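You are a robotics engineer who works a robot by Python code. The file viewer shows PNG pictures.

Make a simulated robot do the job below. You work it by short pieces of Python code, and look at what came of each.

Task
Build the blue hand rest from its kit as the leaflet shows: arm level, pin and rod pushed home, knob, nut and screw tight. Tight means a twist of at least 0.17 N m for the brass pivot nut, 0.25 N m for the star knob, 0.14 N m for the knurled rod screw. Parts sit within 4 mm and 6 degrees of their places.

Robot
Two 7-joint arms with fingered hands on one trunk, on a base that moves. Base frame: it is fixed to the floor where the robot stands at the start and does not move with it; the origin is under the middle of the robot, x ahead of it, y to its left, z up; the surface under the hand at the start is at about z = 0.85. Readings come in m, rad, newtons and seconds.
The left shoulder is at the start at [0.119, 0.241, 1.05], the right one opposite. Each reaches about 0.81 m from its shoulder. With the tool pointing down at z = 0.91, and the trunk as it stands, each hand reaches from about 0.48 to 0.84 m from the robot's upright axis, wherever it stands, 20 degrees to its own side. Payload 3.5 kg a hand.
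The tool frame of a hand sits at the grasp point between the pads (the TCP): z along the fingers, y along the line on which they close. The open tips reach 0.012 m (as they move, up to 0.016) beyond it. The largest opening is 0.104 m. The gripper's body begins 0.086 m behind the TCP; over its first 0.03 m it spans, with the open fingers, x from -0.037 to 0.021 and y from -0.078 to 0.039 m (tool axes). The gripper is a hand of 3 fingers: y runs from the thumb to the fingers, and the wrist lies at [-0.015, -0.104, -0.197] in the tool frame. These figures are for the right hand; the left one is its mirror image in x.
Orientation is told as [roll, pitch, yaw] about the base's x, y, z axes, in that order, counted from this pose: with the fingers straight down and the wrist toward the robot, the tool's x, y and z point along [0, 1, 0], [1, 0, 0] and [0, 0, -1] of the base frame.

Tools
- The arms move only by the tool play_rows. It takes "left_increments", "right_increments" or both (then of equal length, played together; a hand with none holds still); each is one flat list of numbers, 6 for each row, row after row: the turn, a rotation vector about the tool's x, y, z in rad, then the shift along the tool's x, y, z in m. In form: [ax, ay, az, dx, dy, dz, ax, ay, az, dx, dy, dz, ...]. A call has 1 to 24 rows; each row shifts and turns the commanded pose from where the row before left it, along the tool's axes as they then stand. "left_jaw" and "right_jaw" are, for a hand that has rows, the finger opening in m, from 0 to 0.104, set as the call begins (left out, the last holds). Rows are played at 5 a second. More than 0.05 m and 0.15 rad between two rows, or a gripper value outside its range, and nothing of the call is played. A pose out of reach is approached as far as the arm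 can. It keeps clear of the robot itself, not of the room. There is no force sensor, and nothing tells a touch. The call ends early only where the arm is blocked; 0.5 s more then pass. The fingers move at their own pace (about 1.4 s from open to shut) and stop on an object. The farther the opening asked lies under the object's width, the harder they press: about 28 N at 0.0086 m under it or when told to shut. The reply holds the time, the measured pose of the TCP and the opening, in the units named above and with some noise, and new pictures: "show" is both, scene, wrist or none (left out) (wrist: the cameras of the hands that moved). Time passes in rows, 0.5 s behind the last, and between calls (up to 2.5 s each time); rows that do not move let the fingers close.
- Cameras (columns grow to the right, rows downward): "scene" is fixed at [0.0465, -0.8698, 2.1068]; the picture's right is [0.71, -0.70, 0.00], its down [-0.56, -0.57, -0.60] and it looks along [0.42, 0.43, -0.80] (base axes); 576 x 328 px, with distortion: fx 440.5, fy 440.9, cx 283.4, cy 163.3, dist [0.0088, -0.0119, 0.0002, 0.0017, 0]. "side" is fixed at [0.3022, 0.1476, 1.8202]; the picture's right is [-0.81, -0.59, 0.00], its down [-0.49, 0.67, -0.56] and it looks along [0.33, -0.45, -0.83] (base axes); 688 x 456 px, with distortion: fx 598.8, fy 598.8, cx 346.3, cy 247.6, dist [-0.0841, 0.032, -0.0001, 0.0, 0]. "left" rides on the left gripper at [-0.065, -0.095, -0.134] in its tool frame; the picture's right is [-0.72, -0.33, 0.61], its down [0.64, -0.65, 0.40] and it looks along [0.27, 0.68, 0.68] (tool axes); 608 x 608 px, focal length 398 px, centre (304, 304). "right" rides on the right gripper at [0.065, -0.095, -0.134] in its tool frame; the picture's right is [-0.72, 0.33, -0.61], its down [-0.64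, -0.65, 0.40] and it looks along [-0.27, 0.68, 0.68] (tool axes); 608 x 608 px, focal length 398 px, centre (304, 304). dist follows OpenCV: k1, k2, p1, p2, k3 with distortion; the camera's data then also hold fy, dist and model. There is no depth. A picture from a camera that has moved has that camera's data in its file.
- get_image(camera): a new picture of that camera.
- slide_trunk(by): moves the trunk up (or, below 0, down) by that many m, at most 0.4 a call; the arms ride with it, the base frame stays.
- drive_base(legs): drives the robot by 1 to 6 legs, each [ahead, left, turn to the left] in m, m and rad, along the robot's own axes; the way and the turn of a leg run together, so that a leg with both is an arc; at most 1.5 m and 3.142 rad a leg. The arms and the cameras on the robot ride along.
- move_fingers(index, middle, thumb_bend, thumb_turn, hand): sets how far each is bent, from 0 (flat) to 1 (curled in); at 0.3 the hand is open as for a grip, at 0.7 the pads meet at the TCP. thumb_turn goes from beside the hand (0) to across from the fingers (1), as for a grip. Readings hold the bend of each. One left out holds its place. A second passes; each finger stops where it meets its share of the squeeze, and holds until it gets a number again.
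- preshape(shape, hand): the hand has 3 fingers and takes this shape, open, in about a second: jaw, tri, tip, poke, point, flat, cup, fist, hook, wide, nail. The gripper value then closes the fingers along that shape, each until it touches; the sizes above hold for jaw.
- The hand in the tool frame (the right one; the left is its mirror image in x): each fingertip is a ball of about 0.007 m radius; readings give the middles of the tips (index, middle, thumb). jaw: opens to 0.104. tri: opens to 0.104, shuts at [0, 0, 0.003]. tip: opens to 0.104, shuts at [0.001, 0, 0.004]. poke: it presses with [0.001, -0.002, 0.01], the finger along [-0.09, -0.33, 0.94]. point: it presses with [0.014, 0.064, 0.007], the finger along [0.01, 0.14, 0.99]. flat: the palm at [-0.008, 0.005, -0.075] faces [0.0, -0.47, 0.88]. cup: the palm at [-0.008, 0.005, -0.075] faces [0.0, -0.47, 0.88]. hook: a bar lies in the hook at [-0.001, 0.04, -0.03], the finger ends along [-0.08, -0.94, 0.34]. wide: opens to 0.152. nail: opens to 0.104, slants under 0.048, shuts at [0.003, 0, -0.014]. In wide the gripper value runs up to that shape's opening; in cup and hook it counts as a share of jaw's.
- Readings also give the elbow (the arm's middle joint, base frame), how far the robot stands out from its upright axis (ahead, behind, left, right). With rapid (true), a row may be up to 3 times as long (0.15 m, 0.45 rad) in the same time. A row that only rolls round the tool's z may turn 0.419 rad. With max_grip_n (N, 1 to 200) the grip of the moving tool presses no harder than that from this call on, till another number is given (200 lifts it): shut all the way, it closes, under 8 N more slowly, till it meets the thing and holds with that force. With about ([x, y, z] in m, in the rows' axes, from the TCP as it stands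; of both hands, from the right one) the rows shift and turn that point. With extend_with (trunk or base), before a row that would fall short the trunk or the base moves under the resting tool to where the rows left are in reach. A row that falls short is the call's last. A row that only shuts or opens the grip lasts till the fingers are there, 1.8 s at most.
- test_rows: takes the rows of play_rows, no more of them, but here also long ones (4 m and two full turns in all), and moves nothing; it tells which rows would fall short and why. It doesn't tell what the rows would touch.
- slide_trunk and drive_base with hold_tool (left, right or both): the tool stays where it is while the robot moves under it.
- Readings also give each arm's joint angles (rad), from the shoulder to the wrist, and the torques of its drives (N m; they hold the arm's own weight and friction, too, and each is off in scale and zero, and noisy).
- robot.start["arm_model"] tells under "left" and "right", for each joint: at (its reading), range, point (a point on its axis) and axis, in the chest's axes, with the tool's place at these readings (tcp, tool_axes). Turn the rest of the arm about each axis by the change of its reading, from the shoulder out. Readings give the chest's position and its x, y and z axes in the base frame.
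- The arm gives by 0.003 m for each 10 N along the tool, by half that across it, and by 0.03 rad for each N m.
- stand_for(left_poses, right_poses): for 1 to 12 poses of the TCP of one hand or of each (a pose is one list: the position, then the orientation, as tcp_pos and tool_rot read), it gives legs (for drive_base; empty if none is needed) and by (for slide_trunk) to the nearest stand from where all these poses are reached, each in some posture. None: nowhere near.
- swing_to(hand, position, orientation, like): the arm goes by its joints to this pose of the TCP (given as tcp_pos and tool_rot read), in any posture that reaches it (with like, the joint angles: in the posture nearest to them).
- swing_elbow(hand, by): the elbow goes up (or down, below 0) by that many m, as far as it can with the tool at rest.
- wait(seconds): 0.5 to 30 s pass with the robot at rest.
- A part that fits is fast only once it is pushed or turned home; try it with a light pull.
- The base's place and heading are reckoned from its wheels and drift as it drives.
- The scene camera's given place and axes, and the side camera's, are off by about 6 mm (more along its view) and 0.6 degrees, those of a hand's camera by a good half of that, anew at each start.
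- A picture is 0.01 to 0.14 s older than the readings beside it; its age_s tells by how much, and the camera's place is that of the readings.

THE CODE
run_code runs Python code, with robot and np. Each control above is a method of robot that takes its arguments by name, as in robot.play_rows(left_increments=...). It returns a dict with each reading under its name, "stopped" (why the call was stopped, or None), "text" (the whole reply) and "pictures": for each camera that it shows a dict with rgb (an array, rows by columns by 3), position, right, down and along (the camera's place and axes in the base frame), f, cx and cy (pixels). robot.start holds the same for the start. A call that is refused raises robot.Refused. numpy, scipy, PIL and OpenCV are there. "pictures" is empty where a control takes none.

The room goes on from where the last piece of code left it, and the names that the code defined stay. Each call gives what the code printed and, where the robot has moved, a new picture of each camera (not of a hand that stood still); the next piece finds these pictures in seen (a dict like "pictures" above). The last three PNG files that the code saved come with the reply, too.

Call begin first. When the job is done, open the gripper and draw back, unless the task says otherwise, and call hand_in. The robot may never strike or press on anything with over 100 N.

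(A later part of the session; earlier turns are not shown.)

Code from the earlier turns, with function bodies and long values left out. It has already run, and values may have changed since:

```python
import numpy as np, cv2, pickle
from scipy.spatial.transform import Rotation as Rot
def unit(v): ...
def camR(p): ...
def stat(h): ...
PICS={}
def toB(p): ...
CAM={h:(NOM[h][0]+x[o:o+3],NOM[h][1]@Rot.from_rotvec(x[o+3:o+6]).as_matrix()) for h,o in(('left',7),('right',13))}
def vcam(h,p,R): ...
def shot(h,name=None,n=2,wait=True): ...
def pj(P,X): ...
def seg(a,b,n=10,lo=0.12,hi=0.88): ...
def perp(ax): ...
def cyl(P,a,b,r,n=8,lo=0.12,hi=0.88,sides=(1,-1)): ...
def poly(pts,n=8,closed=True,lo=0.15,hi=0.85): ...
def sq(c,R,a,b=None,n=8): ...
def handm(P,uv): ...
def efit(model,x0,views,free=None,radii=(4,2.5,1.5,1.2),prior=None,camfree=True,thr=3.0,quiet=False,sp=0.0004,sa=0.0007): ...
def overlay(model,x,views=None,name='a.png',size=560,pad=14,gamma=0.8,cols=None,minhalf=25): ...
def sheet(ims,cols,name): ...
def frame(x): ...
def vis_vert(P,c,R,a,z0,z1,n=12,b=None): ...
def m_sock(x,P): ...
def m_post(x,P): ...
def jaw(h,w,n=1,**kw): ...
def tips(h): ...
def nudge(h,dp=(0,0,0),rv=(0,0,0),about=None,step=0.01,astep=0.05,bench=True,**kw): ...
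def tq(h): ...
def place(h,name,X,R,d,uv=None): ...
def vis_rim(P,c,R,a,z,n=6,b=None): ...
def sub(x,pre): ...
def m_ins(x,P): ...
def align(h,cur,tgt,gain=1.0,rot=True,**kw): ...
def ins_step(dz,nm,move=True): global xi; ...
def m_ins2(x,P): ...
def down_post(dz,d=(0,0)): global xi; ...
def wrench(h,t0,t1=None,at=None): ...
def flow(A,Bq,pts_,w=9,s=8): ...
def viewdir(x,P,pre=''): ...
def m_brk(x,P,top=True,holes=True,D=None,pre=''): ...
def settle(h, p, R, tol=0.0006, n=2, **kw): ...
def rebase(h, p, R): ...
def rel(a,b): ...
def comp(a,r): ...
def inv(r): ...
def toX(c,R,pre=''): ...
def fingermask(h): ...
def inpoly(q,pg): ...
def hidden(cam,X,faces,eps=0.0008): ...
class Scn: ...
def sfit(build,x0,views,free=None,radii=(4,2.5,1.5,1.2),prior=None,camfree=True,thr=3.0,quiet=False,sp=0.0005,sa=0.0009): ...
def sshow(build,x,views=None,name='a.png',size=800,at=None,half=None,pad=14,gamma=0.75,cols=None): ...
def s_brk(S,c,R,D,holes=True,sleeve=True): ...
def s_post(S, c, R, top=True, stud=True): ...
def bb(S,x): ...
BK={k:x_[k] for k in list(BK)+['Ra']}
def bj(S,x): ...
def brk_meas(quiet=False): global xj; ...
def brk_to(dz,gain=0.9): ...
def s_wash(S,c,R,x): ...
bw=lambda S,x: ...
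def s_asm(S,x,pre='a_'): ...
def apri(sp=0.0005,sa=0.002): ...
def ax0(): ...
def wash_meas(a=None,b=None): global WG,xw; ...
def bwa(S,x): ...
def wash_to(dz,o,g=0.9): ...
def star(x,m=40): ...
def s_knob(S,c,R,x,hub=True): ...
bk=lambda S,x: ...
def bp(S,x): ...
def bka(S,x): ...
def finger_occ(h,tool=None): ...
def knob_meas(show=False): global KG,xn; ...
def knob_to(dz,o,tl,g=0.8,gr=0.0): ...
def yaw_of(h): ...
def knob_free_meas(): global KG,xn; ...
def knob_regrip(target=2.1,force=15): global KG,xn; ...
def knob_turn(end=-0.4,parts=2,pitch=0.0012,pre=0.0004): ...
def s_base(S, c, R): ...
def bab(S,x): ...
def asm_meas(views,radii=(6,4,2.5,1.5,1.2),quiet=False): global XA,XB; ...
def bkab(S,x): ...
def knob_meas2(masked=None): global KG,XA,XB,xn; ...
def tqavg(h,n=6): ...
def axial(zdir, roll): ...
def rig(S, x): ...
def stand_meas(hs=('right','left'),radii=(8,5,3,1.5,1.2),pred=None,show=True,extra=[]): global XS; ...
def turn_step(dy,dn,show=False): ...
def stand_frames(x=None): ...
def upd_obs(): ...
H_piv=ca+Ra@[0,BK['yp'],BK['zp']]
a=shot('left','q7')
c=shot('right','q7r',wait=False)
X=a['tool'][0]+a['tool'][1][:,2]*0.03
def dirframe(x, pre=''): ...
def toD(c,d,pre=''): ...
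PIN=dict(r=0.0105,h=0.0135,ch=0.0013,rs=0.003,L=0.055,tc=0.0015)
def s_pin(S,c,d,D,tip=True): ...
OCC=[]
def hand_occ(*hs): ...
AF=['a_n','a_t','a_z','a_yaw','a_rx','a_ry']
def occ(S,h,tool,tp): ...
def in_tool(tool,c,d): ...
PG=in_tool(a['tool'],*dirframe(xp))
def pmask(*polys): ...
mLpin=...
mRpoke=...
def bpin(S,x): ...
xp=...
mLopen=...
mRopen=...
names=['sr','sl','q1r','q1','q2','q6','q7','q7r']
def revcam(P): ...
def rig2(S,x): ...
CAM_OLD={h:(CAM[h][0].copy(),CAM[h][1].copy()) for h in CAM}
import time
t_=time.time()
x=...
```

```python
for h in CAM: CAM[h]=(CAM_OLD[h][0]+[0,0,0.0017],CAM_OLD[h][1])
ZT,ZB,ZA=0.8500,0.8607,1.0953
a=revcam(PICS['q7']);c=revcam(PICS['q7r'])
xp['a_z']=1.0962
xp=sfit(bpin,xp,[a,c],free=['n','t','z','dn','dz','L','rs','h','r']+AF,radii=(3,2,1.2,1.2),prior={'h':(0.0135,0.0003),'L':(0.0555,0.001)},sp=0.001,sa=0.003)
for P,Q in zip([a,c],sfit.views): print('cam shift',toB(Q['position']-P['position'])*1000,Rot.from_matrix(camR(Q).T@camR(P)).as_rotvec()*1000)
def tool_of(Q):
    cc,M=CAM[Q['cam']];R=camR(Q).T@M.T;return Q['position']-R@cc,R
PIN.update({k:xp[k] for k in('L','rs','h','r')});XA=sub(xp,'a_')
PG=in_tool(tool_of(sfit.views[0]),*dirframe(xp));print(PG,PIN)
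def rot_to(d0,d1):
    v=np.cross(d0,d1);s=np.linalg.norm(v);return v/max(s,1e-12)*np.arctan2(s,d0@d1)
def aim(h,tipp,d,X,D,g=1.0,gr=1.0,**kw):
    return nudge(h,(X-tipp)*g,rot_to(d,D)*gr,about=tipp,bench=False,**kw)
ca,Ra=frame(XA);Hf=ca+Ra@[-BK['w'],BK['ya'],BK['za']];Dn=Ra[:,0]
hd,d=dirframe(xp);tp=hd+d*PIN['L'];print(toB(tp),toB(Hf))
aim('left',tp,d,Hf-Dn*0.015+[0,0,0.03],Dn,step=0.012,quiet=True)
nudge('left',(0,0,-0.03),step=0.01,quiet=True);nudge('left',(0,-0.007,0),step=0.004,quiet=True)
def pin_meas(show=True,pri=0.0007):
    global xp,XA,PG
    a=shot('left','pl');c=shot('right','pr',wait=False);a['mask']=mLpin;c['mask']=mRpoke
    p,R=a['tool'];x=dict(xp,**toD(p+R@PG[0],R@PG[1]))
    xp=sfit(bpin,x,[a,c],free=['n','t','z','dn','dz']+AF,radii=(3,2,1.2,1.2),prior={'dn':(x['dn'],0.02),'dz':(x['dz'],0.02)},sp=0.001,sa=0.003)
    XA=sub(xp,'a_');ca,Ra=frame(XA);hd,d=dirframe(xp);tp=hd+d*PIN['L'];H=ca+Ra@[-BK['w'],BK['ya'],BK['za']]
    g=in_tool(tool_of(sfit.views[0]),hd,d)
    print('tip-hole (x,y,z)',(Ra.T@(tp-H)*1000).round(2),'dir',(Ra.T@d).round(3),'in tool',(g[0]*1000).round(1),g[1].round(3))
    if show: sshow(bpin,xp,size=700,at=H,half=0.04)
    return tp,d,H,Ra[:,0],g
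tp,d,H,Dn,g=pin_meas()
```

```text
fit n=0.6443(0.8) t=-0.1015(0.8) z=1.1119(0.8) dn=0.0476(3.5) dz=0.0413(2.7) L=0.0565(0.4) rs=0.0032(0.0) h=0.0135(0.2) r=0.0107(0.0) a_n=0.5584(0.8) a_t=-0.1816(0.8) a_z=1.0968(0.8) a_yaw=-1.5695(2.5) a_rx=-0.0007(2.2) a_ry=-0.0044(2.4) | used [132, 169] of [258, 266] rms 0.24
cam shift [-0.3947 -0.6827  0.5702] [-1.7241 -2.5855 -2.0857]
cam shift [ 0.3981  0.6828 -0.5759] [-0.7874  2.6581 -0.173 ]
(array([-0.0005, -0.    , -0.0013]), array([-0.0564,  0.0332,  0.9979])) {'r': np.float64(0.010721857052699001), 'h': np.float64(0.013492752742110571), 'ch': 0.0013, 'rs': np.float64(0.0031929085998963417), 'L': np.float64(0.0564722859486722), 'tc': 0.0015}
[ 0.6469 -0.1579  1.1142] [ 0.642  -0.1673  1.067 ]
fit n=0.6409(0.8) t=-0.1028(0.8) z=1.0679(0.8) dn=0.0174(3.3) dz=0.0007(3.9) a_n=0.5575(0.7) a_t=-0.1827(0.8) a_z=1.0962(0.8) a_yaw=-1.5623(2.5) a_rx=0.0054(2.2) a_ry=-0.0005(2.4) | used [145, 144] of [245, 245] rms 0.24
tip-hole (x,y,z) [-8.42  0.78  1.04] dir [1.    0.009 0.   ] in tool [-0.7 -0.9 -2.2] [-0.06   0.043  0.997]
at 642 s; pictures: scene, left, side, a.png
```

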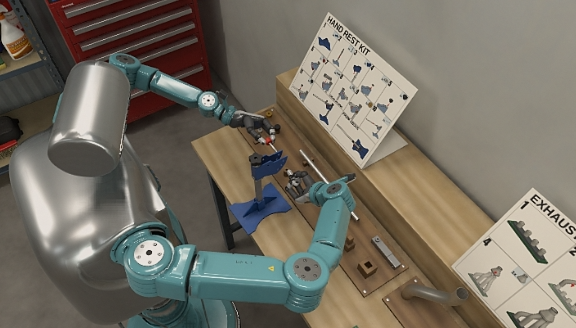

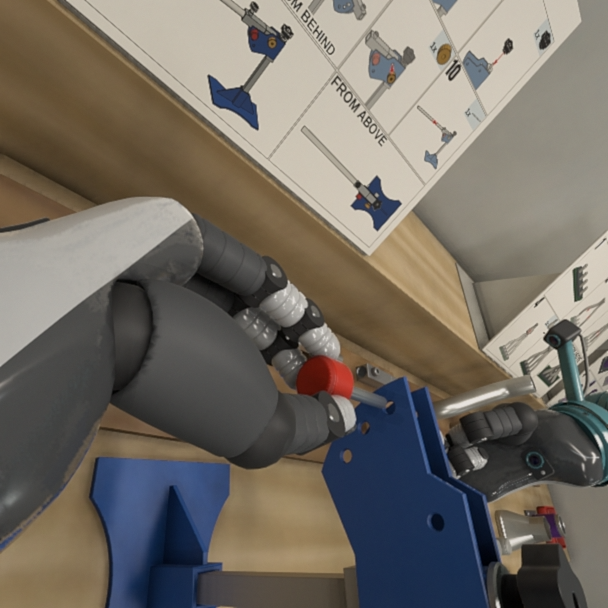

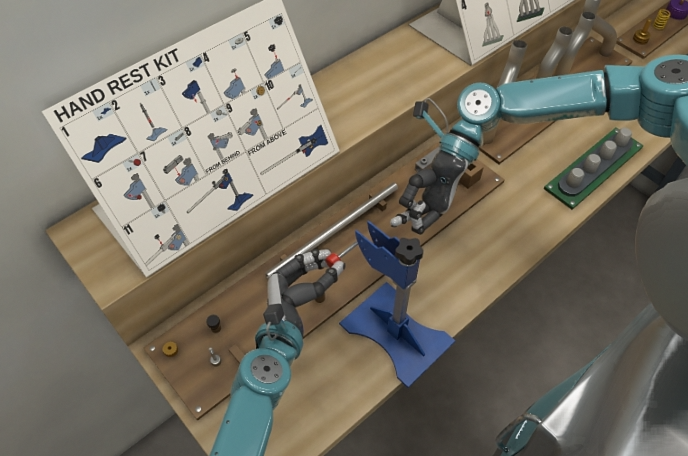

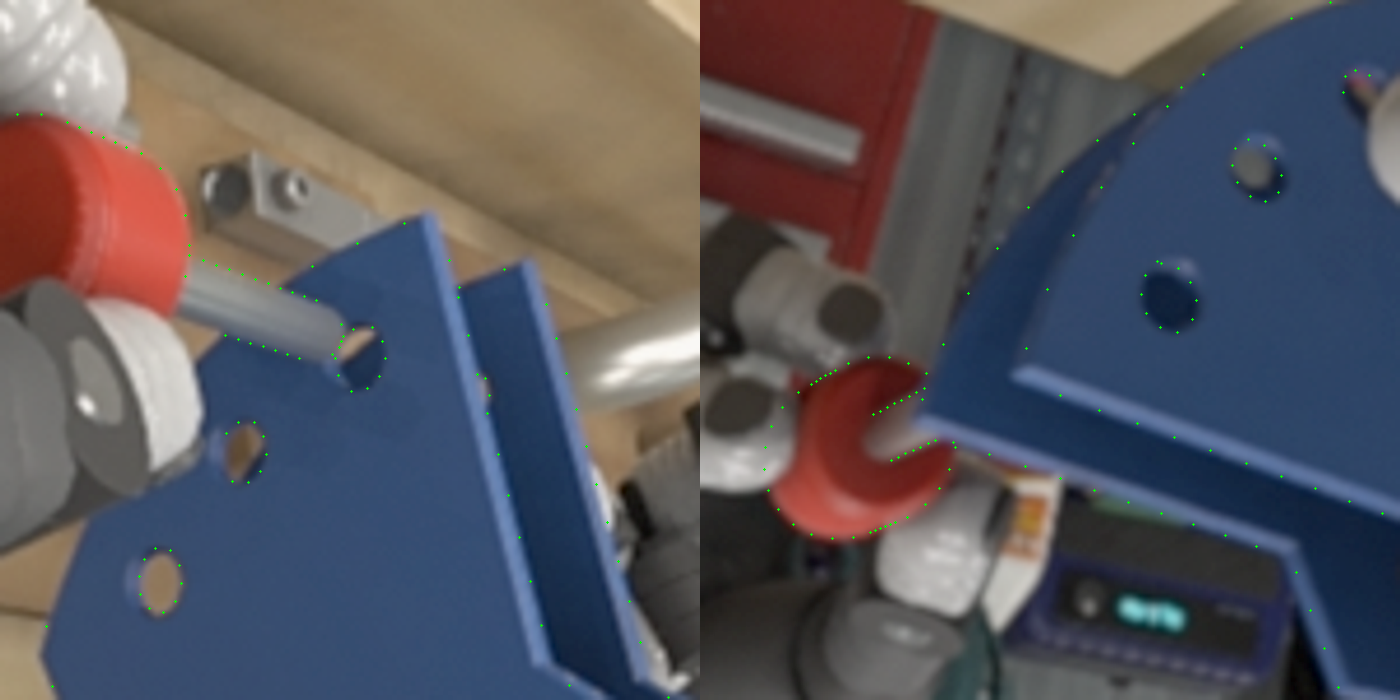

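```python
PG=((PG[0]+g[0])/2,unit(PG[1]+g[1]))
aim('left',tp,d,H-Dn*0.0025,Dn,g=0.85,gr=0.6,step=0.002,quiet=True)
tp,d,H,Dn,g=pin_meas()
```

```text
fit n=0.6416(0.8) t=-0.1075(0.8) z=1.0679(0.8) dn=-0.0101(3.0) dz=0.0091(3.5) a_n=0.5581(0.7) a_t=-0.1816(0.8) a_z=1.0966(0.8) a_yaw=-1.5670(2.4) a_rx=0.0019(2.2) a_ry=-0.0032(2.4) | used [161, 136] of [242, 238] rms 0.24
tip-hole (x,y,z) [-3.13 -0.6   1.41] dir [ 1.    -0.014  0.006] in tool [-1.  -0.7 -2.5] [-0.06   0.019  0.998]
at 643 s; pictures: scene, left, side, a.png
```

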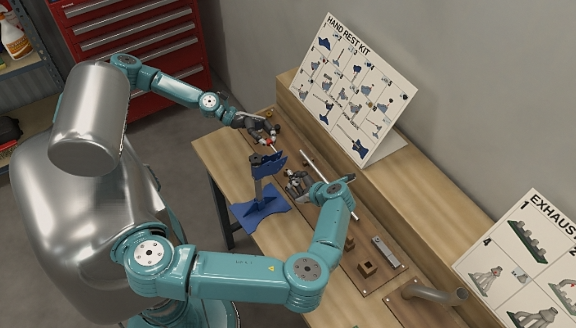

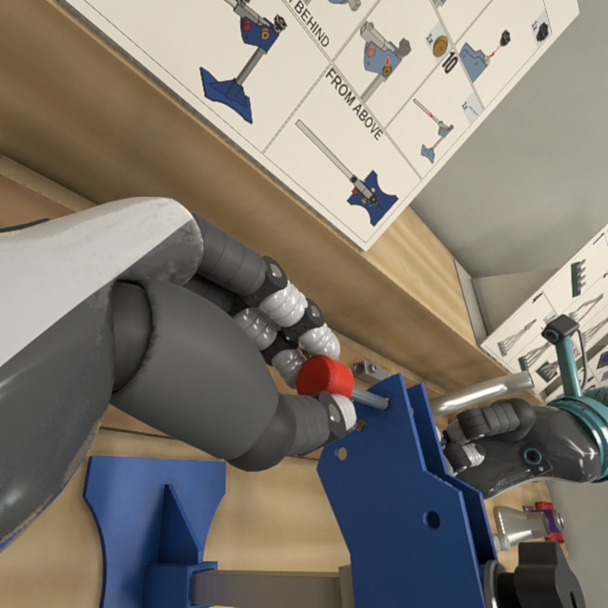

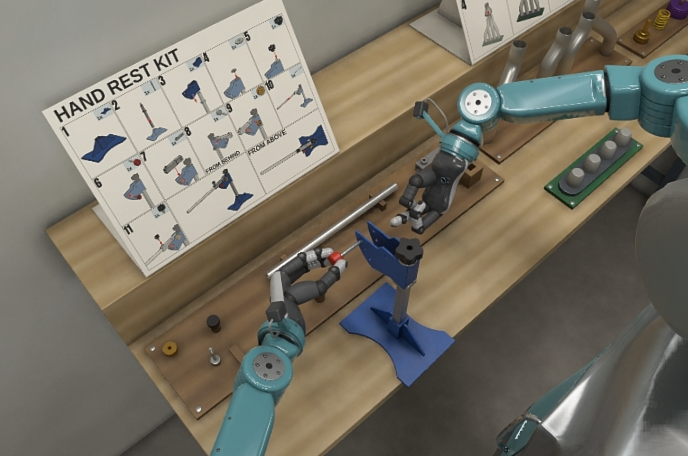

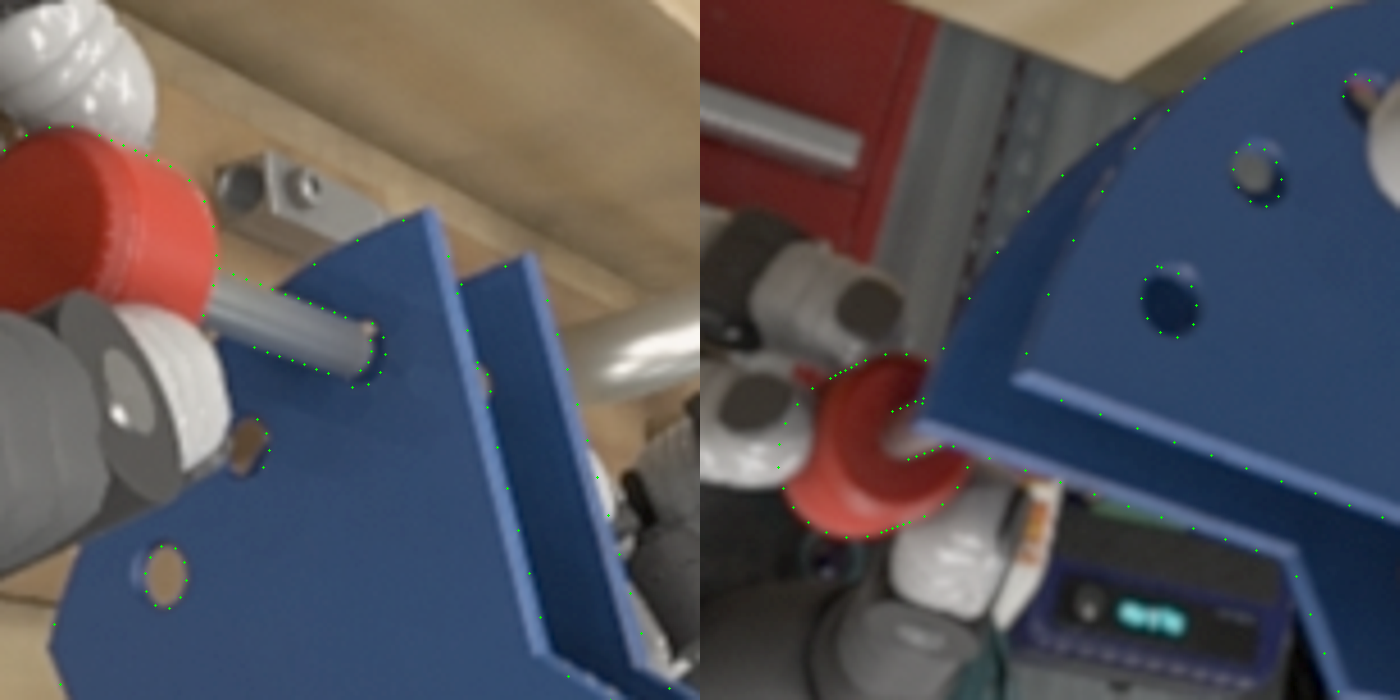

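```python
nudge('left',(0.0001,0,-0.0006),quiet=True)
nudge('left',toB(Dn)*0.007,step=0.0015,quiet=True)
tp,d,H,Dn,g=pin_meas()
```

```text
fit n=0.6421(0.8) t=-0.1137(0.8) z=1.0671(0.8) dn=-0.0046(5.2) dz=-0.0080(7.9) a_n=0.5581(0.7) a_t=-0.1817(0.8) a_z=1.0965(0.8) a_yaw=-1.5680(2.5) a_rx=0.0024(2.2) a_ry=-0.0021(2.4) | used [152, 137] of [238, 232] rms 0.25
tip-hole (x,y,z) [ 2.94  0.09 -0.33] dir [ 1.    -0.007 -0.01 ] in tool [-1.2 -0.9 -2.7] [-0.046  0.032  0.998]
at 646 s; pictures: scene, left, side, a.png
```

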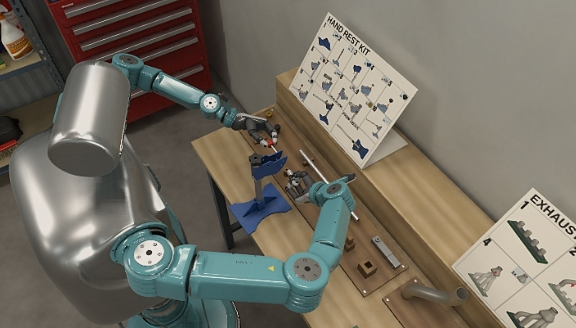

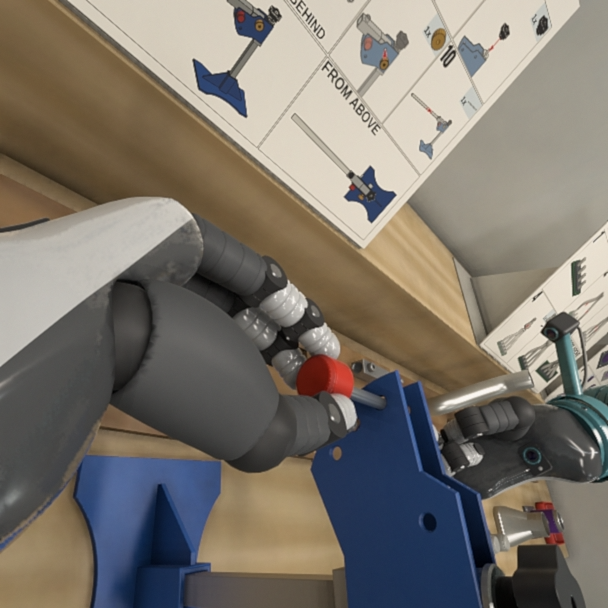

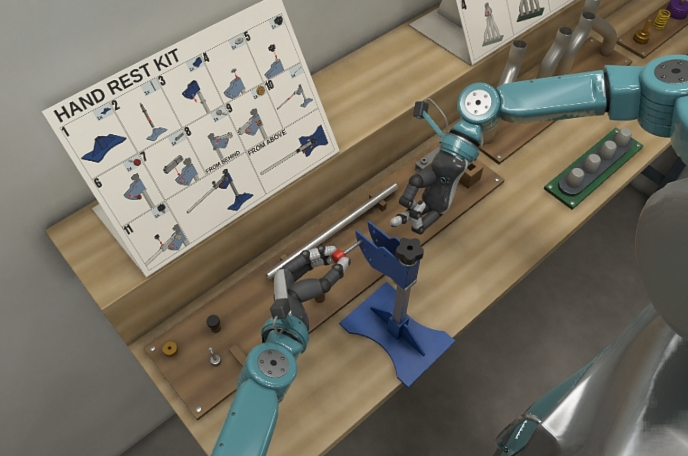

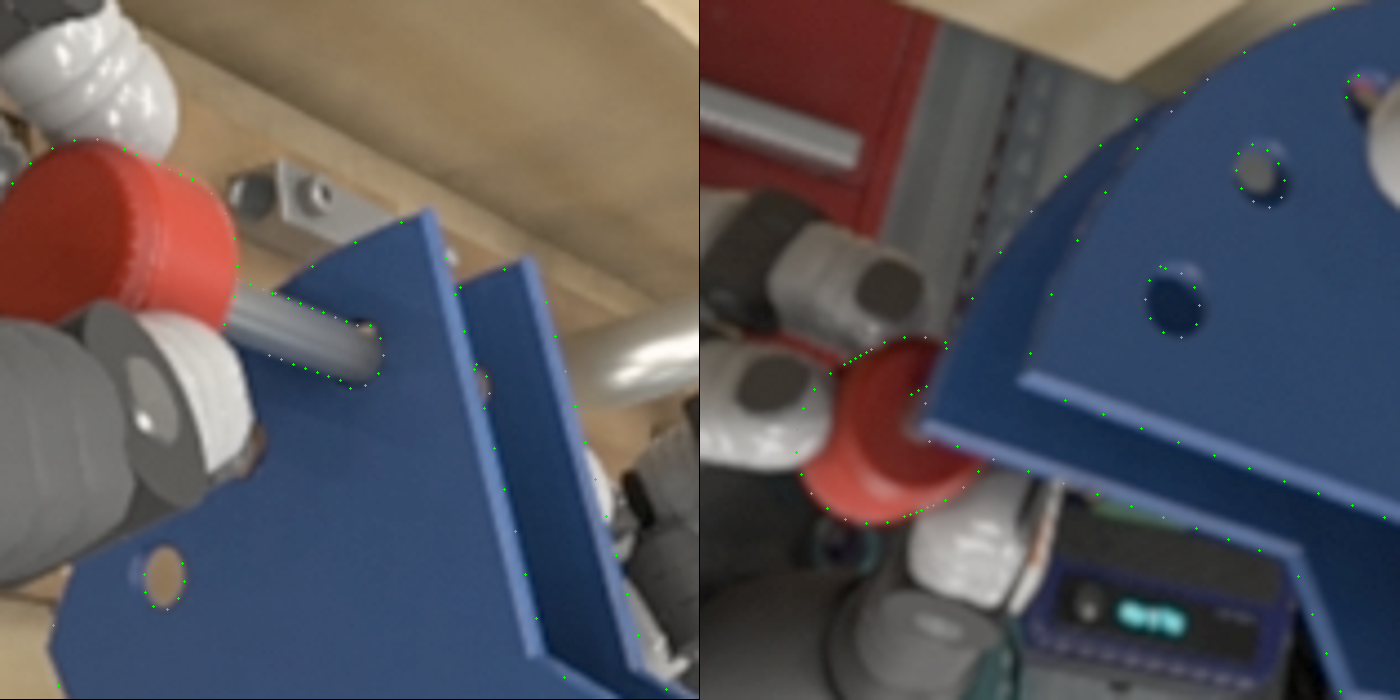

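```python
nudge('left',toB(Dn)*0.019,step=0.002,quiet=True)
tp,d,H,Dn,g=pin_meas(show=False)
Ra=frame(XA)[1];hd,d=dirframe(xp);print('head off axis',(Ra.T@(hd-H)*1000).round(2))
nudge('left',toB(Dn)*0.009,step=0.0015,quiet=True)
tp,d,H,Dn,g=pin_meas()
Ra=frame(XA)[1];hd,d=dirframe(xp);print('head off axis',(Ra.T@(hd-H)*1000).round(2))
```

```text
fit n=0.6422(0.8) t=-0.1322(0.8) z=1.0674(0.8) dn=-0.0129(8.3) dz=-0.0093(10.8) a_n=0.5583(0.8) a_t=-0.1818(0.8) a_z=1.0967(0.8) a_yaw=-1.5584(2.4) a_rx=-0.0005(2.2) a_ry=-0.0025(2.4) | used [128, 127] of [221, 222] rms 0.25
tip-hole (x,y,z) [22.13 -0.49 -0.08] dir [ 1.    -0.025 -0.012] in tool [-1.  -0.9 -2.8] [-0.042  0.025  0.999]
head off axis [-34.32   0.94   0.59]
fit n=0.6412(0.8) t=-0.1402(0.8) z=1.0663(0.8) dn=0.0147(4.1) dz=0.0261(4.8) a_n=0.5587(0.8) a_t=-0.1809(0.8) a_z=1.0970(0.8) a_yaw=-1.5643(2.6) a_rx=-0.0007(2.2) a_ry=0.0016(2.6) | used [85, 125] of [212, 220] rms 0.26
tip-hole (x,y,z) [30.66 -0.32  0.53] dir [1.    0.008 0.028] in tool [-1.2 -2.2 -4.5] [-0.083  0.035  0.996]
head off axis [-25.79  -0.78  -1.03]
at 651 s; pictures: scene, left, side, a.png
```

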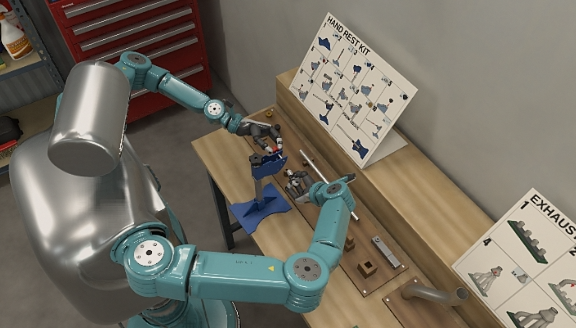

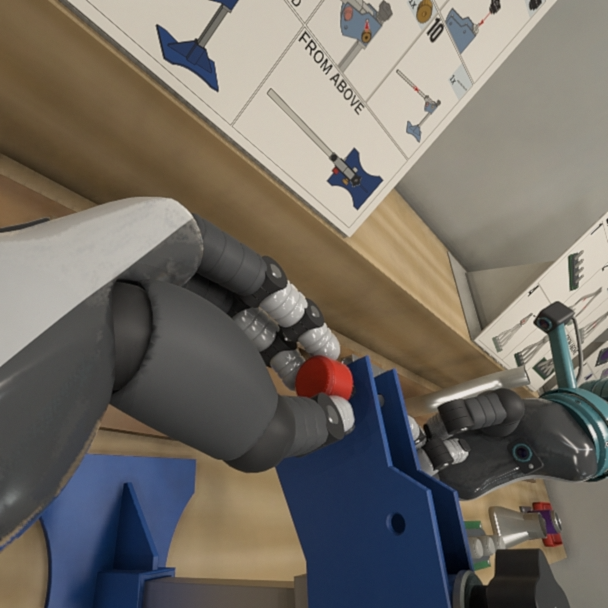

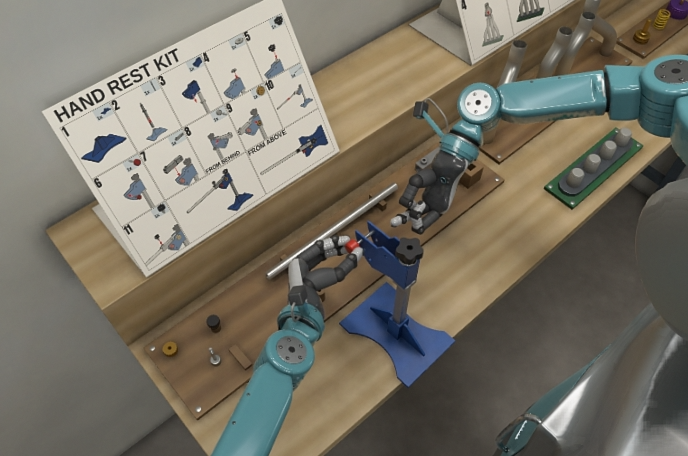

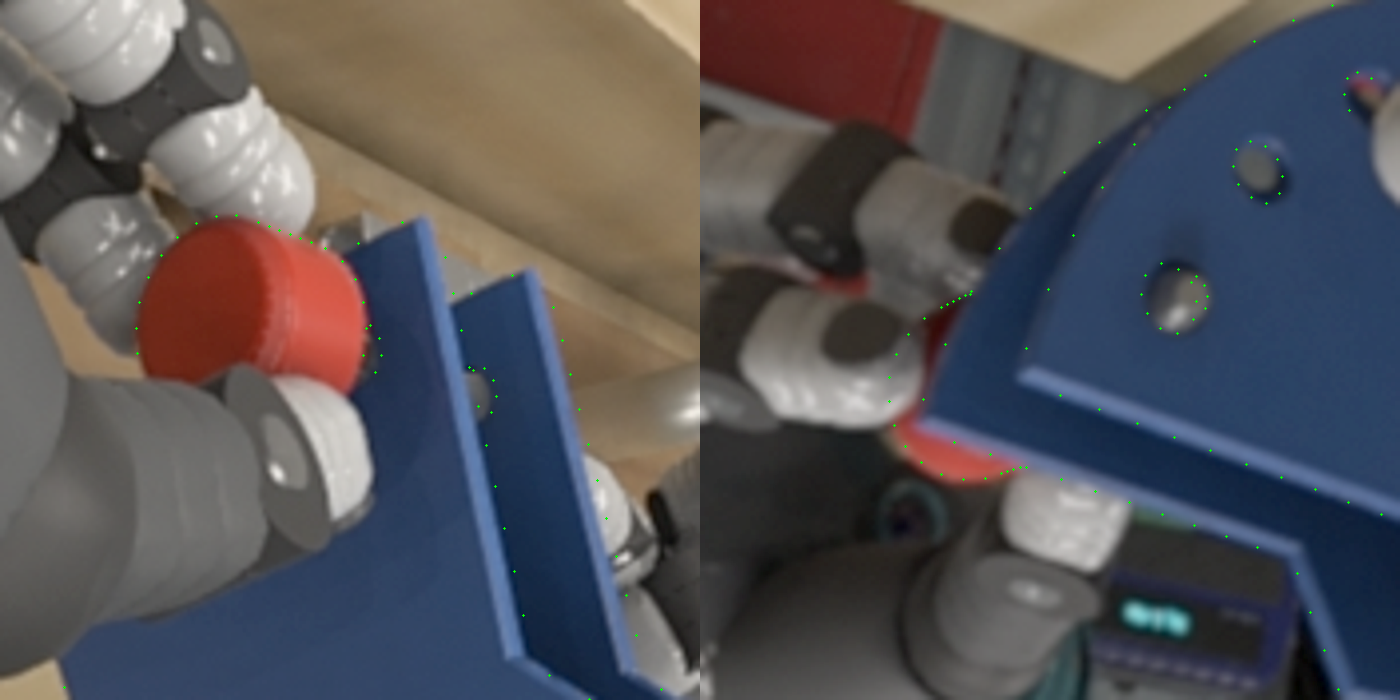

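```python
ca,Ra=frame(XA)
ball=np.array([0.0015,0.0,0.003])
c=shot('right');p,R=c['tool'];tgt=ca+Ra@[BK['w']+0.007+0.006,0.071,-0.046]
print(toB(tgt-(p+R@ball)))
nudge('right',tgt-(p+R@ball),bench=False,step=0.006,quiet=True)
c=shot('right');p,R=c['tool'];print((Ra.T@(p+R@ball-ca)*1000).round(1))
nudge('right',-Ra[:,0]*0.005,bench=False,step=0.0015,quiet=True)
nudge('left',Ra[:,0]*0.008,bench=False,step=0.0015,quiet=True)
tp,d,H,Dn,g=pin_meas()
p,R=tool_of(sfit.views[1]);ca,Ra=frame(XA);print('ball',(Ra.T@(p+R@ball-ca)*1000).round(1));tips('left');tips('right')
```

```text
[-0.0055  0.0268 -0.01  ]
[ 27.2  70.7 -46.9]
fit n=0.6423(0.8) t=-0.1492(0.8) z=1.0654(0.8) dn=0.0218(5.2) dz=0.0067(6.6) a_n=0.5589(0.7) a_t=-0.1783(0.8) a_z=1.0970(0.8) a_yaw=-1.5630(2.6) a_rx=-0.0018(2.2) a_ry=-0.0094(2.7) | used [86, 104] of [209, 221] rms 0.26
tip-hole (x,y,z) [42.05  0.87 -1.63] dir [ 1.     0.014 -0.003] in tool [-0.9 -1.6 -3.4] [-0.071  0.05   0.996]
ball [ 23.8  72.  -46.9]
tri w 0.0139 [[-0.0083, 0.0119, 0.0033], [0.0083, 0.0101, 0.0039], [0.0002, -0.017, 0.0029]] [0.66, 0.67, 0.62, 1.0]
poke w 0.0 [[0.0023, 0.0032, 0.0041], [-0.0089, -0.0041, -0.0475], [0.0058, -0.0039, -0.0405]] [0.71, 0.93, 1.0, 1.0]
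at 657 s; pictures: scene, right, left, side, a.png
```

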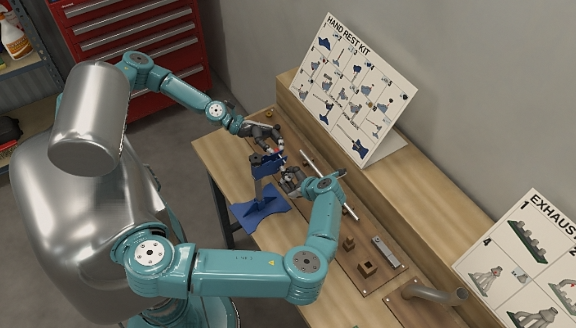

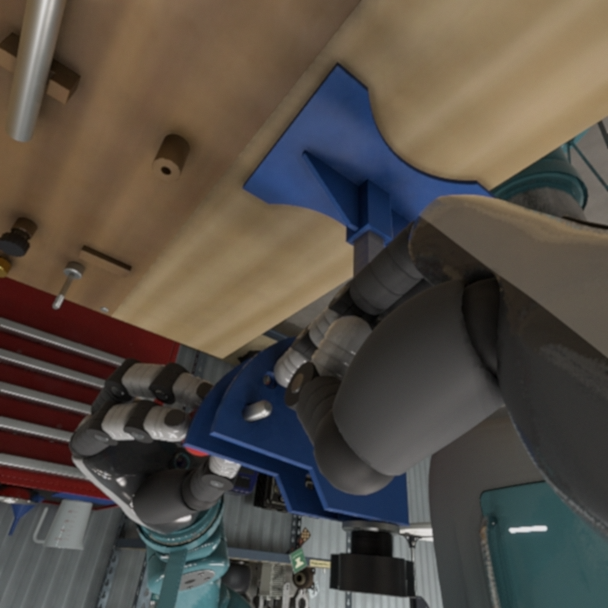

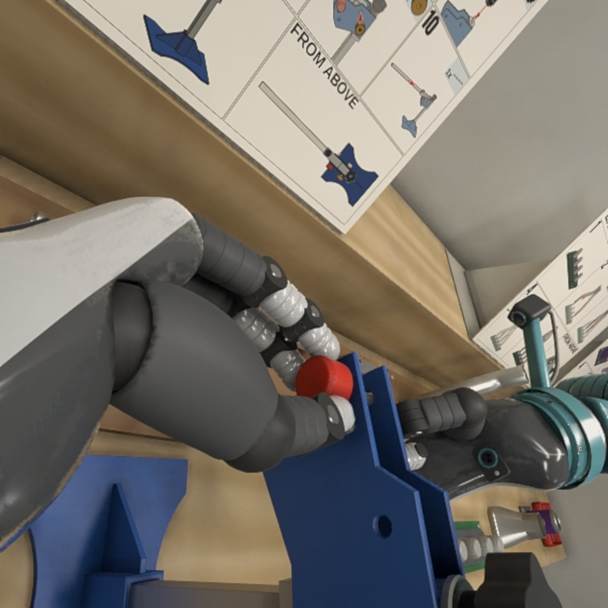

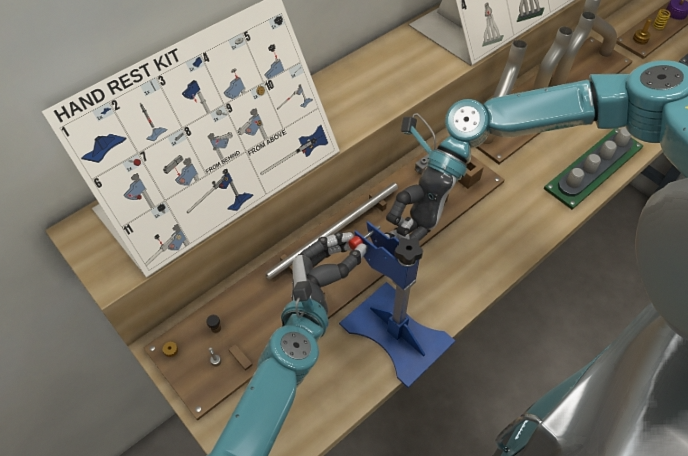

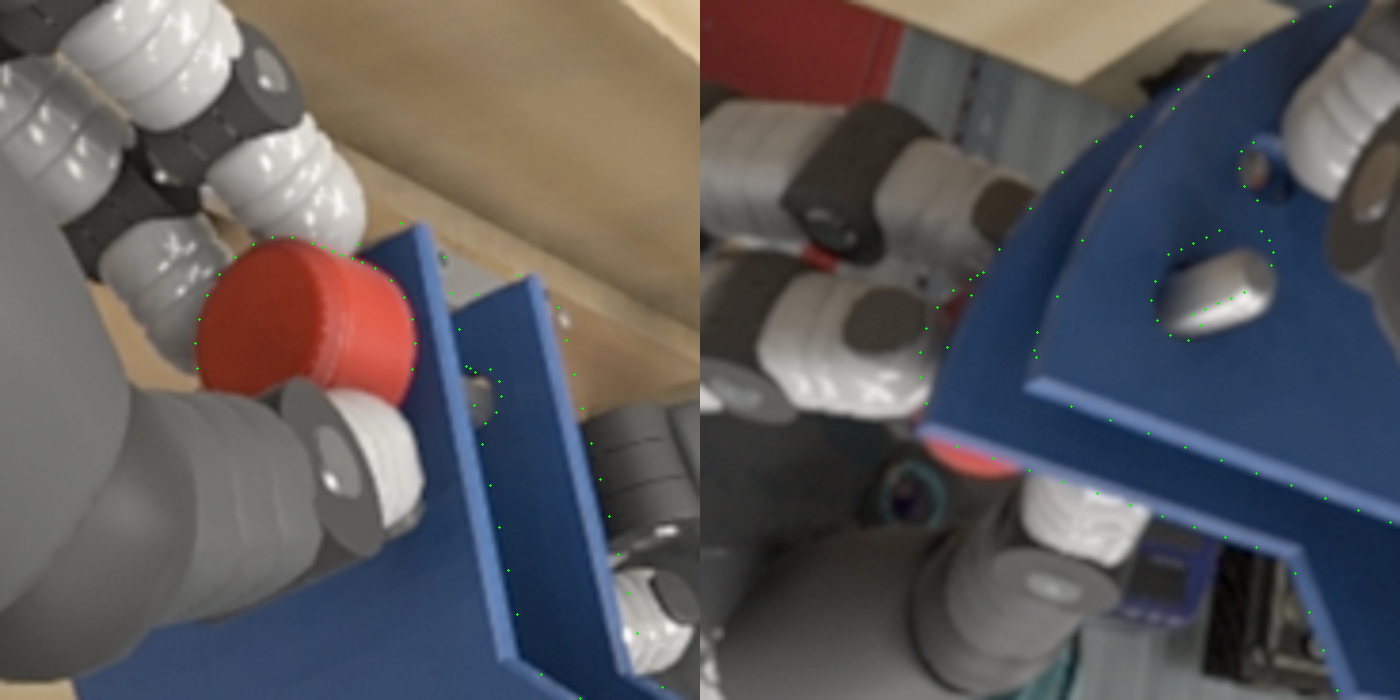

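```python
def s_brk(S,c,R,D,holes=True,sleeve=True):
    piv=np.array([D['yp'],D['zp']]);a0=np.arcsin((D['z3']-D['zp'])/D['Ra']);a1=np.arcsin((D['z4']-D['zp'])/D['Ra'])
    arc_=[piv+D['Ra']*np.array([np.cos(a),np.sin(a)]) for a in np.linspace(a0,a1,13)]
    prof=[(-D['yb'],0),(D['y1'],0),(D['y2'],D['z2'])]+arc_+[(D['y5'],-D['H']),(-D['yb'],-D['H'])]
    ns=[12,5,12]+[1]*12+[10,6,10]
    n0=len(S.X)
    for w0,w1 in((-D['w'],-D['wi']),(D['wi'],D['w'])):
        S.prism(c,R[:,1],R[:,2],R[:,0],prof,w0,w1,ns,0)
        # creases of the lit top faces
        for i in range(3):
            A=[c+R@[0,*prof[j]] for j in(i,i+1)];e=A[1]-A[0];nr=unit(np.cross(R[:,0],e));nr*=np.sign(nr[2])
            for w,sg in((w0,-1),(w1,1)):
                if i==0 and abs(w)<D['w']-1e-4: a_=c+R@[w,D['yb'],0]
                else: a_=A[0]+R[:,0]*w
                ok=S.vis and (unit(S.cam-a_)@nr>0.25) and ((S.cam-a_)@R[:,0]*sg>0)
                S.add(seg(a_,A[1]+R[:,0]*w,ns[i]),ok)
    if sleeve:
        S.box(c,R,D['wi'],D['yb'],-D['H'],0,edges=False)
        for sy in(1,-1):
            fs=S.vis and ((S.cam-c)@R[:,1])*sy>D['yb']
            S.add(seg(c+R@[D['wi'],sy*D['yb'],-D['H']],c+R@[-D['wi'],sy*D['yb'],-D['H']],8),fs)
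        if S.vis: S.cyl(c+R@[0,0,0.0135],c+R@[0,0,0.028],0.021,0,0);S.cyl(c,c+R@[0,0,0.004],0.0135,0,0)
    if holes:
        for sg in(1,-1):
            for a in(D['w'],-D['wi']):
                for ky,kz,kr in(('yp','zp','rp'),('ya','za','rh'),('yb2','zb2','rh'),('yc','zc','rh')):
                    S.hole(c+R@[sg*a,D[ky],D[kz]],sg*R[:,0],D[kr],D['w']-D['wi'],12)
XB=dict(n=0.5577,t=-0.1813,z=0.9070,yaw=-1.5305)
x=dict(a_n=0.5583,a_t=-0.1816,a_z=1.0960,a_yaw=-1.565,a_rx=-0.002,a_ry=-0.003,**{'b_'+k:v for k,v in XB.items()})
V=[revcam(PICS[k]) for k in ['sr','sl','q1r','q1','q6','q7','q7r']]
KF=['w','wi','yb','y1','y2','z2','z3','z4','y5','H','yp','zp','rp','ya','za','yb2','zb2','yc','zc','rh','Ra']
x.update({'k_'+k:BK[k] for k in KF})
x=sfit(rig2,x,V,radii=(2.5,1.5,1.2,1.0),sp=0.0008,sa=0.002,prior={'k_'+k:(BK[k],0.0004) for k in KF})
print({k:round((x['k_'+k]-BK[k])*1000,2) for k in KF})
sshow(rig2,x,[sfit.views[i] for i in(1,2,4,6)],size=750,at=ca+Ra@[0,0.045,-0.03],half=0.06)
```

```text
fit a_n=0.5584(0.3) a_t=-0.1808(0.3) a_z=1.0953(0.3) a_yaw=-1.5614(1.2) a_rx=-0.0038(0.9) a_ry=-0.0018(1.0) b_n=0.5572(0.4) b_t=-0.1811(0.4) b_z=0.9073(0.4) b_yaw=-1.5312(1.2) k_w=0.0144(0.0) k_wi=0.0115(0.0) k_yb=0.0113(0.1) k_y1=0.0398(0.1) k_y2=0.0493(0.1) k_z2=-0.0138(0.1) k_z3=-0.0174(0.1) k_z4=-0.0764(0.1) k_y5=0.0184(0.3) k_H=0.0593(0.1) k_yp=0.0301(0.1) k_zp=-0.0147(0.1) k_rp=0.0036(0.0) k_ya=0.0836(0.1) k_za=-0.0287(0.1) k_yb2=0.0761(0.1) k_zb2=-0.0455(0.1) k_yc=0.0634(0.1) k_zc=-0.0589(0.1) k_rh=0.0036(0.0) k_Ra=0.0676(0.1) | used [233, 201, 202, 72, 192, 150, 156] of [263, 258, 293, 233, 300, 312, 291] rms 0.21
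{'w': np.float64(0.04), 'wi': np.float64(-0.2), 'yb': np.float64(0.07), 'y1': np.float64(0.51), 'y2': np.float64(0.45), 'z2': np.float64(0.3), 'z3': np.float64(0.59), 'z4': np.float64(0.51), 'y5': np.float64(0.11), 'H': np.float64(-0.19), 'yp': np.float64(-0.12), 'zp': np.float64(0.69), 'rp': np.float64(-0.19), 'ya': np.float64(0.05), 'za': np.float64(1.04), 'yb2': np.float64(0.2), 'zb2': np.float64(0.87), 'yc': np.float64(-0.01), 'zc': np.float64(0.66), 'rh': np.float64(-0.27), 'Ra': np.float64(0.37)}
at 657 s; pictures: a.png
```

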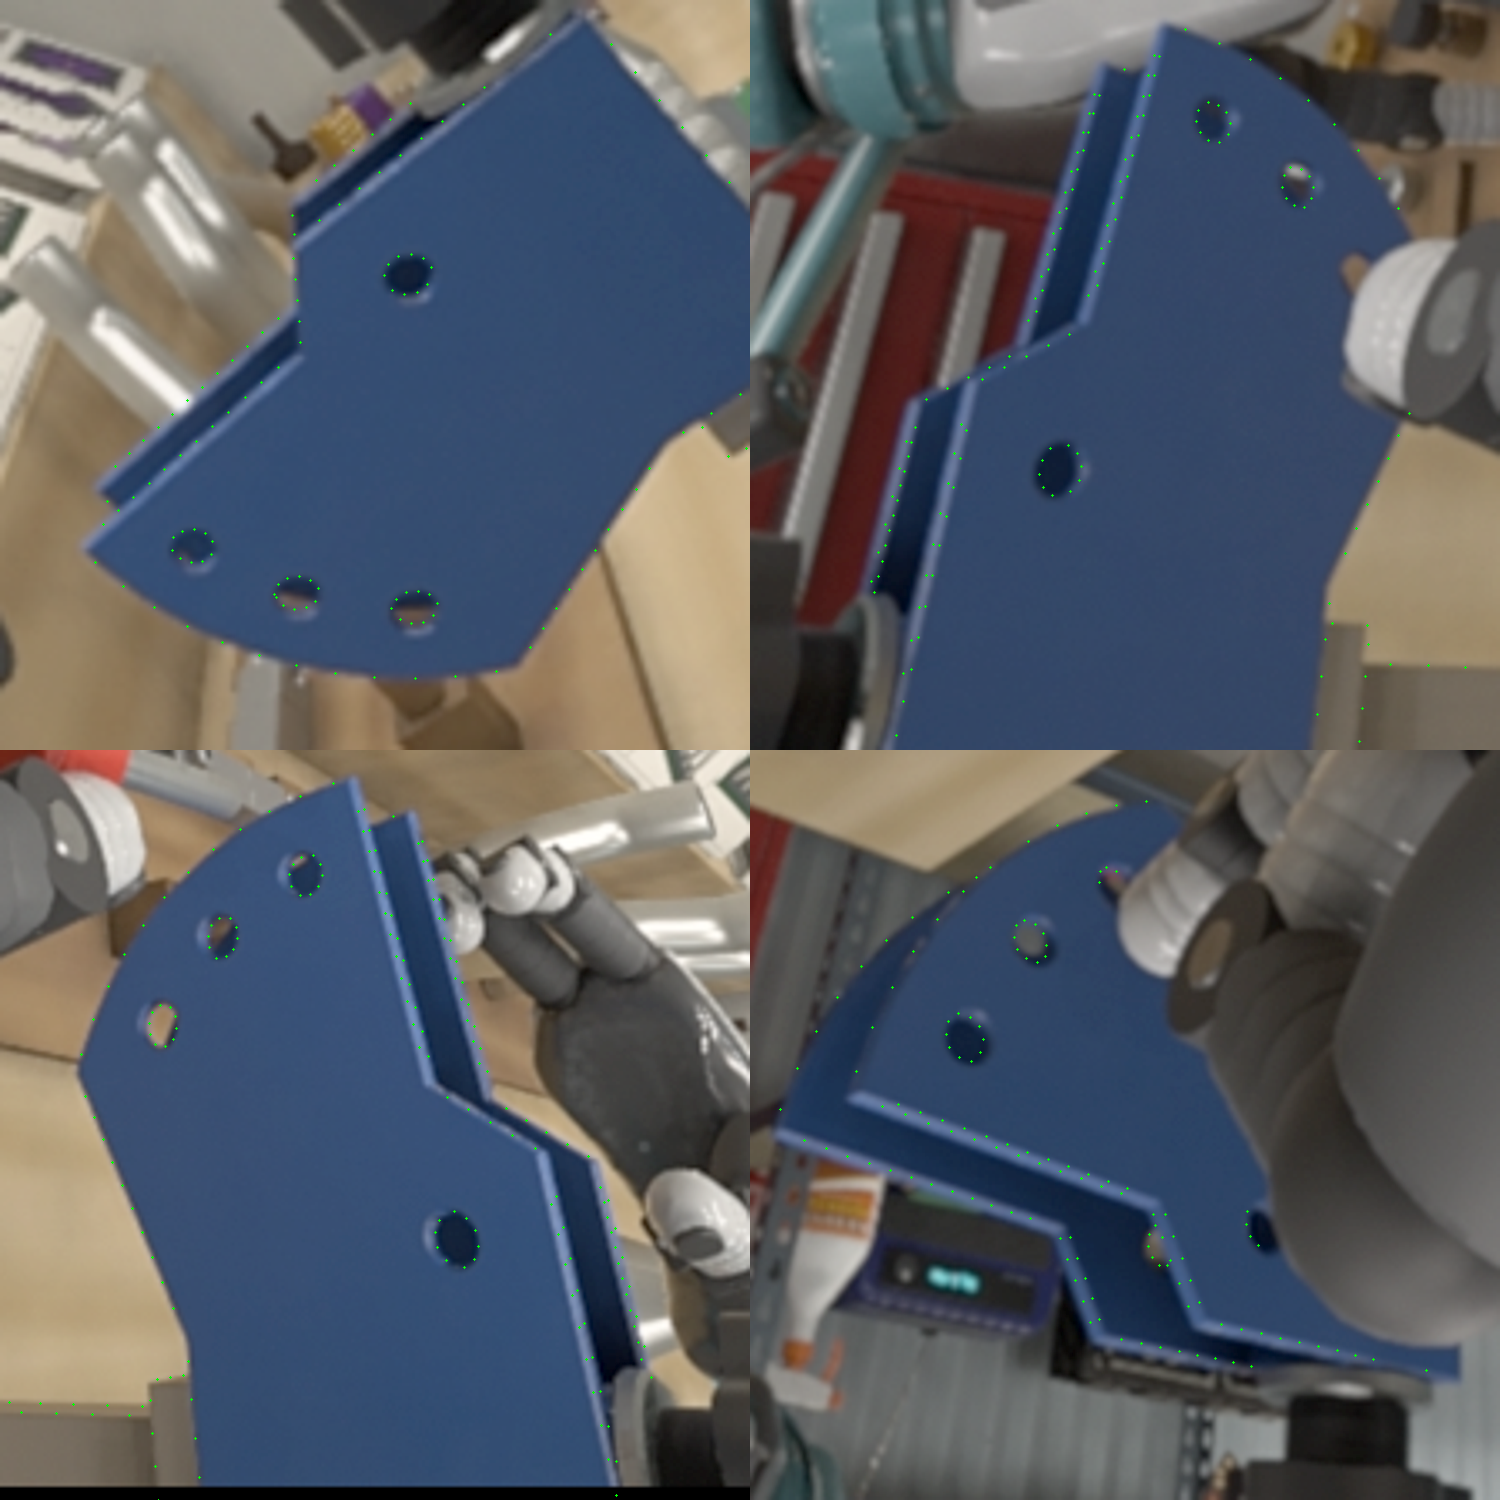

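```python
BK.update(sub(x,'k_'));XA=sub(x,'a_');XB=sub(x,'b_');XA0=dict(XA);XB0=dict(XB)
def bpinb(S,x): bpin(S,x);s_base(S,*frame(sub(x,'b_')))
BF=['b_n','b_t','b_z','b_yaw']
def pin_meas(show=True,new=True):
    global xp,XA,XB
    if new: shot('left','pl');shot('right','pr',wait=False)
    a,c=PICS['pl'],PICS['pr'];a['mask']=mLpin;c['mask']=mRpoke
    p,R=a['tool'];x=dict(xp,**toD(p+R@PG[0],R@PG[1]),**ax0(),**{'b_'+k:v for k,v in XB.items()})
    pr={'dn':(x['dn'],0.02),'dz':(x['dz'],0.02),'a_z':(XA0['z'],0.0005),**{'b_'+k:(XB0[k],0.0005 if k!='yaw' else 0.003) for k in XB0}}
    xp=sfit(bpinb,x,[a,c],free=['n','t','z','dn','dz']+AF+BF,radii=(3,2,1.2,1.2),prior=pr,sp=0.0008,sa=0.002)
    XA=sub(xp,'a_');ca,Ra=frame(XA);hd,d=dirframe(xp);tp=hd+d*PIN['L'];H=ca+Ra@[-BK['w'],BK['ya'],BK['za']]
    g=in_tool(tool_of(sfit.views[0]),hd,d)
    print('tip-hole (x,y,z)',(Ra.T@(tp-H)*1000).round(2),'dir',(Ra.T@d).round(3),'in tool',(g[0]*1000).round(1),g[1].round(3),'ball',(Ra.T@(tool_of(sfit.views[1])[0]+tool_of(sfit.views[1])[1]@ball-ca)*1000).round(1))
    if show: sshow(bpinb,xp,size=700,at=H,half=0.04)
    return tp,d,H,Ra[:,0],g
tp,d,H,Dn,g=pin_meas(new=False)
```

```text
fit n=0.6432(0.4) t=-0.1488(0.4) z=1.0650(0.3) dn=-0.0032(4.2) dz=-0.0083(4.3) a_n=0.5589(0.4) a_t=-0.1798(0.4) a_z=1.0952(0.3) a_yaw=-1.5459(1.7) a_rx=-0.0067(1.3) a_ry=-0.0029(1.6) b_n=0.5569(0.4) b_t=-0.1812(0.4) b_z=0.9072(0.4) b_yaw=-1.5310(1.7) | used [176, 146] of [324, 307] rms 0.27
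tip-hole (x,y,z) [41.81 -0.01 -1.43] dir [ 1.    -0.028 -0.011] in tool [-0.4 -0.1 -1.6] [-0.044  0.033  0.998] ball [ 26.1  72.9 -44.7]
at 657 s; pictures: a.png
```

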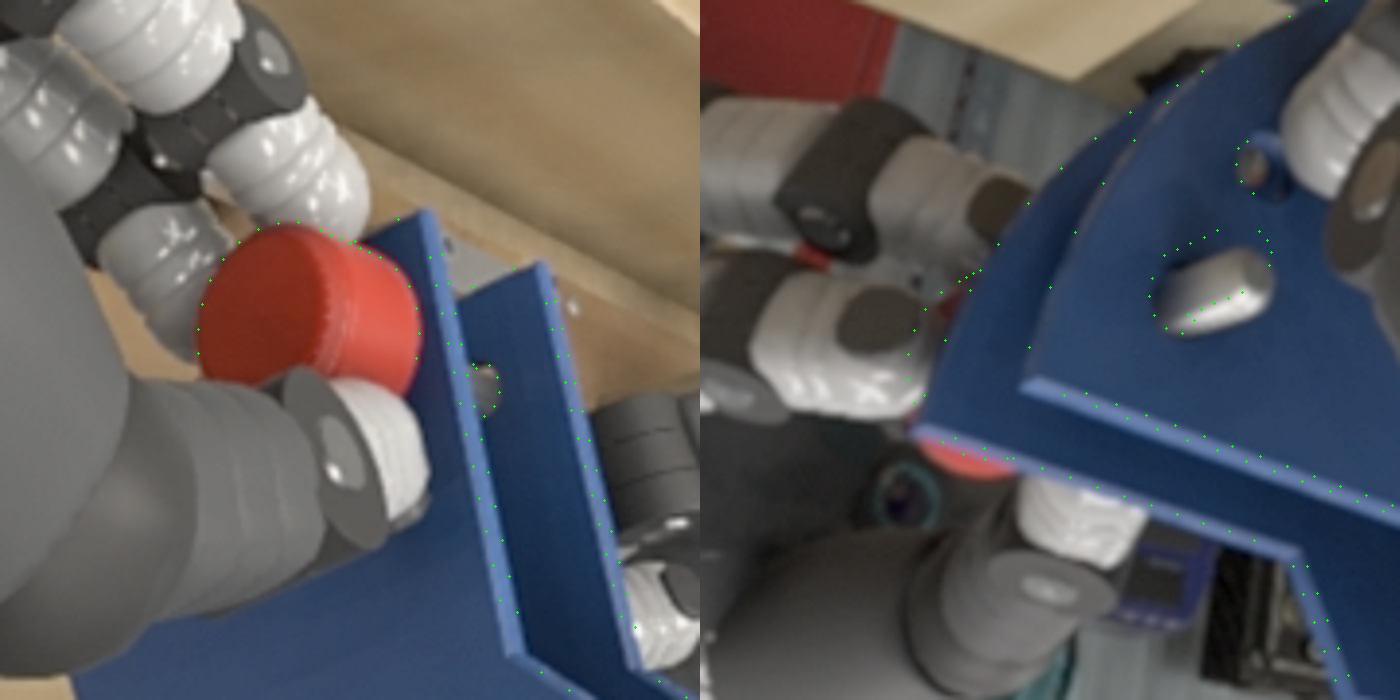

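```python
x=dict(xp,**{'a_'+k:v for k,v in XA0.items()})
sshow(bpinb,x,[PICS['pl']],size=1000,at=H_piv,half=0.07,name='a.png');sshow(bpinb,x,[PICS['pr']],size=1000,at=H_piv,half=0.08,name='b.png')
for P,Q in zip([PICS['pl'],PICS['pr']],sfit.views): print('cam shift',toB(Q['position']-P['position'])*1000,Rot.from_matrix(camR(Q).T@camR(P)).as_rotvec()*1000)
stat('left');stat('right')
```

```text
cam shift [ 0.1514  1.4708 -0.0225] [-2.1265  2.5361  0.79  ]
cam shift [ 0.6336 -1.2208  0.5419] [ 1.0923 -3.9187 -0.3171]
left t 656.5 p [ 0.5964 -0.284   1.0644] rpy [-1.528  0.404 -0.247] w 0.0139 err mm [ 0.3 -0.2 -1. ] mrad [3. 3. 1.] q [1.168, 0.808, -1.606, 1.794, 2.405, 0.042, 0.642]
right t 656.5 p [ 0.5715 -0.335   1.0498] rpy [-1.556  1.243  2.947] w 0.0 err mm [-0.8 -3.3 -0.2] mrad [-5. -0.  4.] q [1.449, 0.648, -1.742, 1.424, 2.485, -0.941, 2.035]
at 657 s; pictures: a.png, b.png
```

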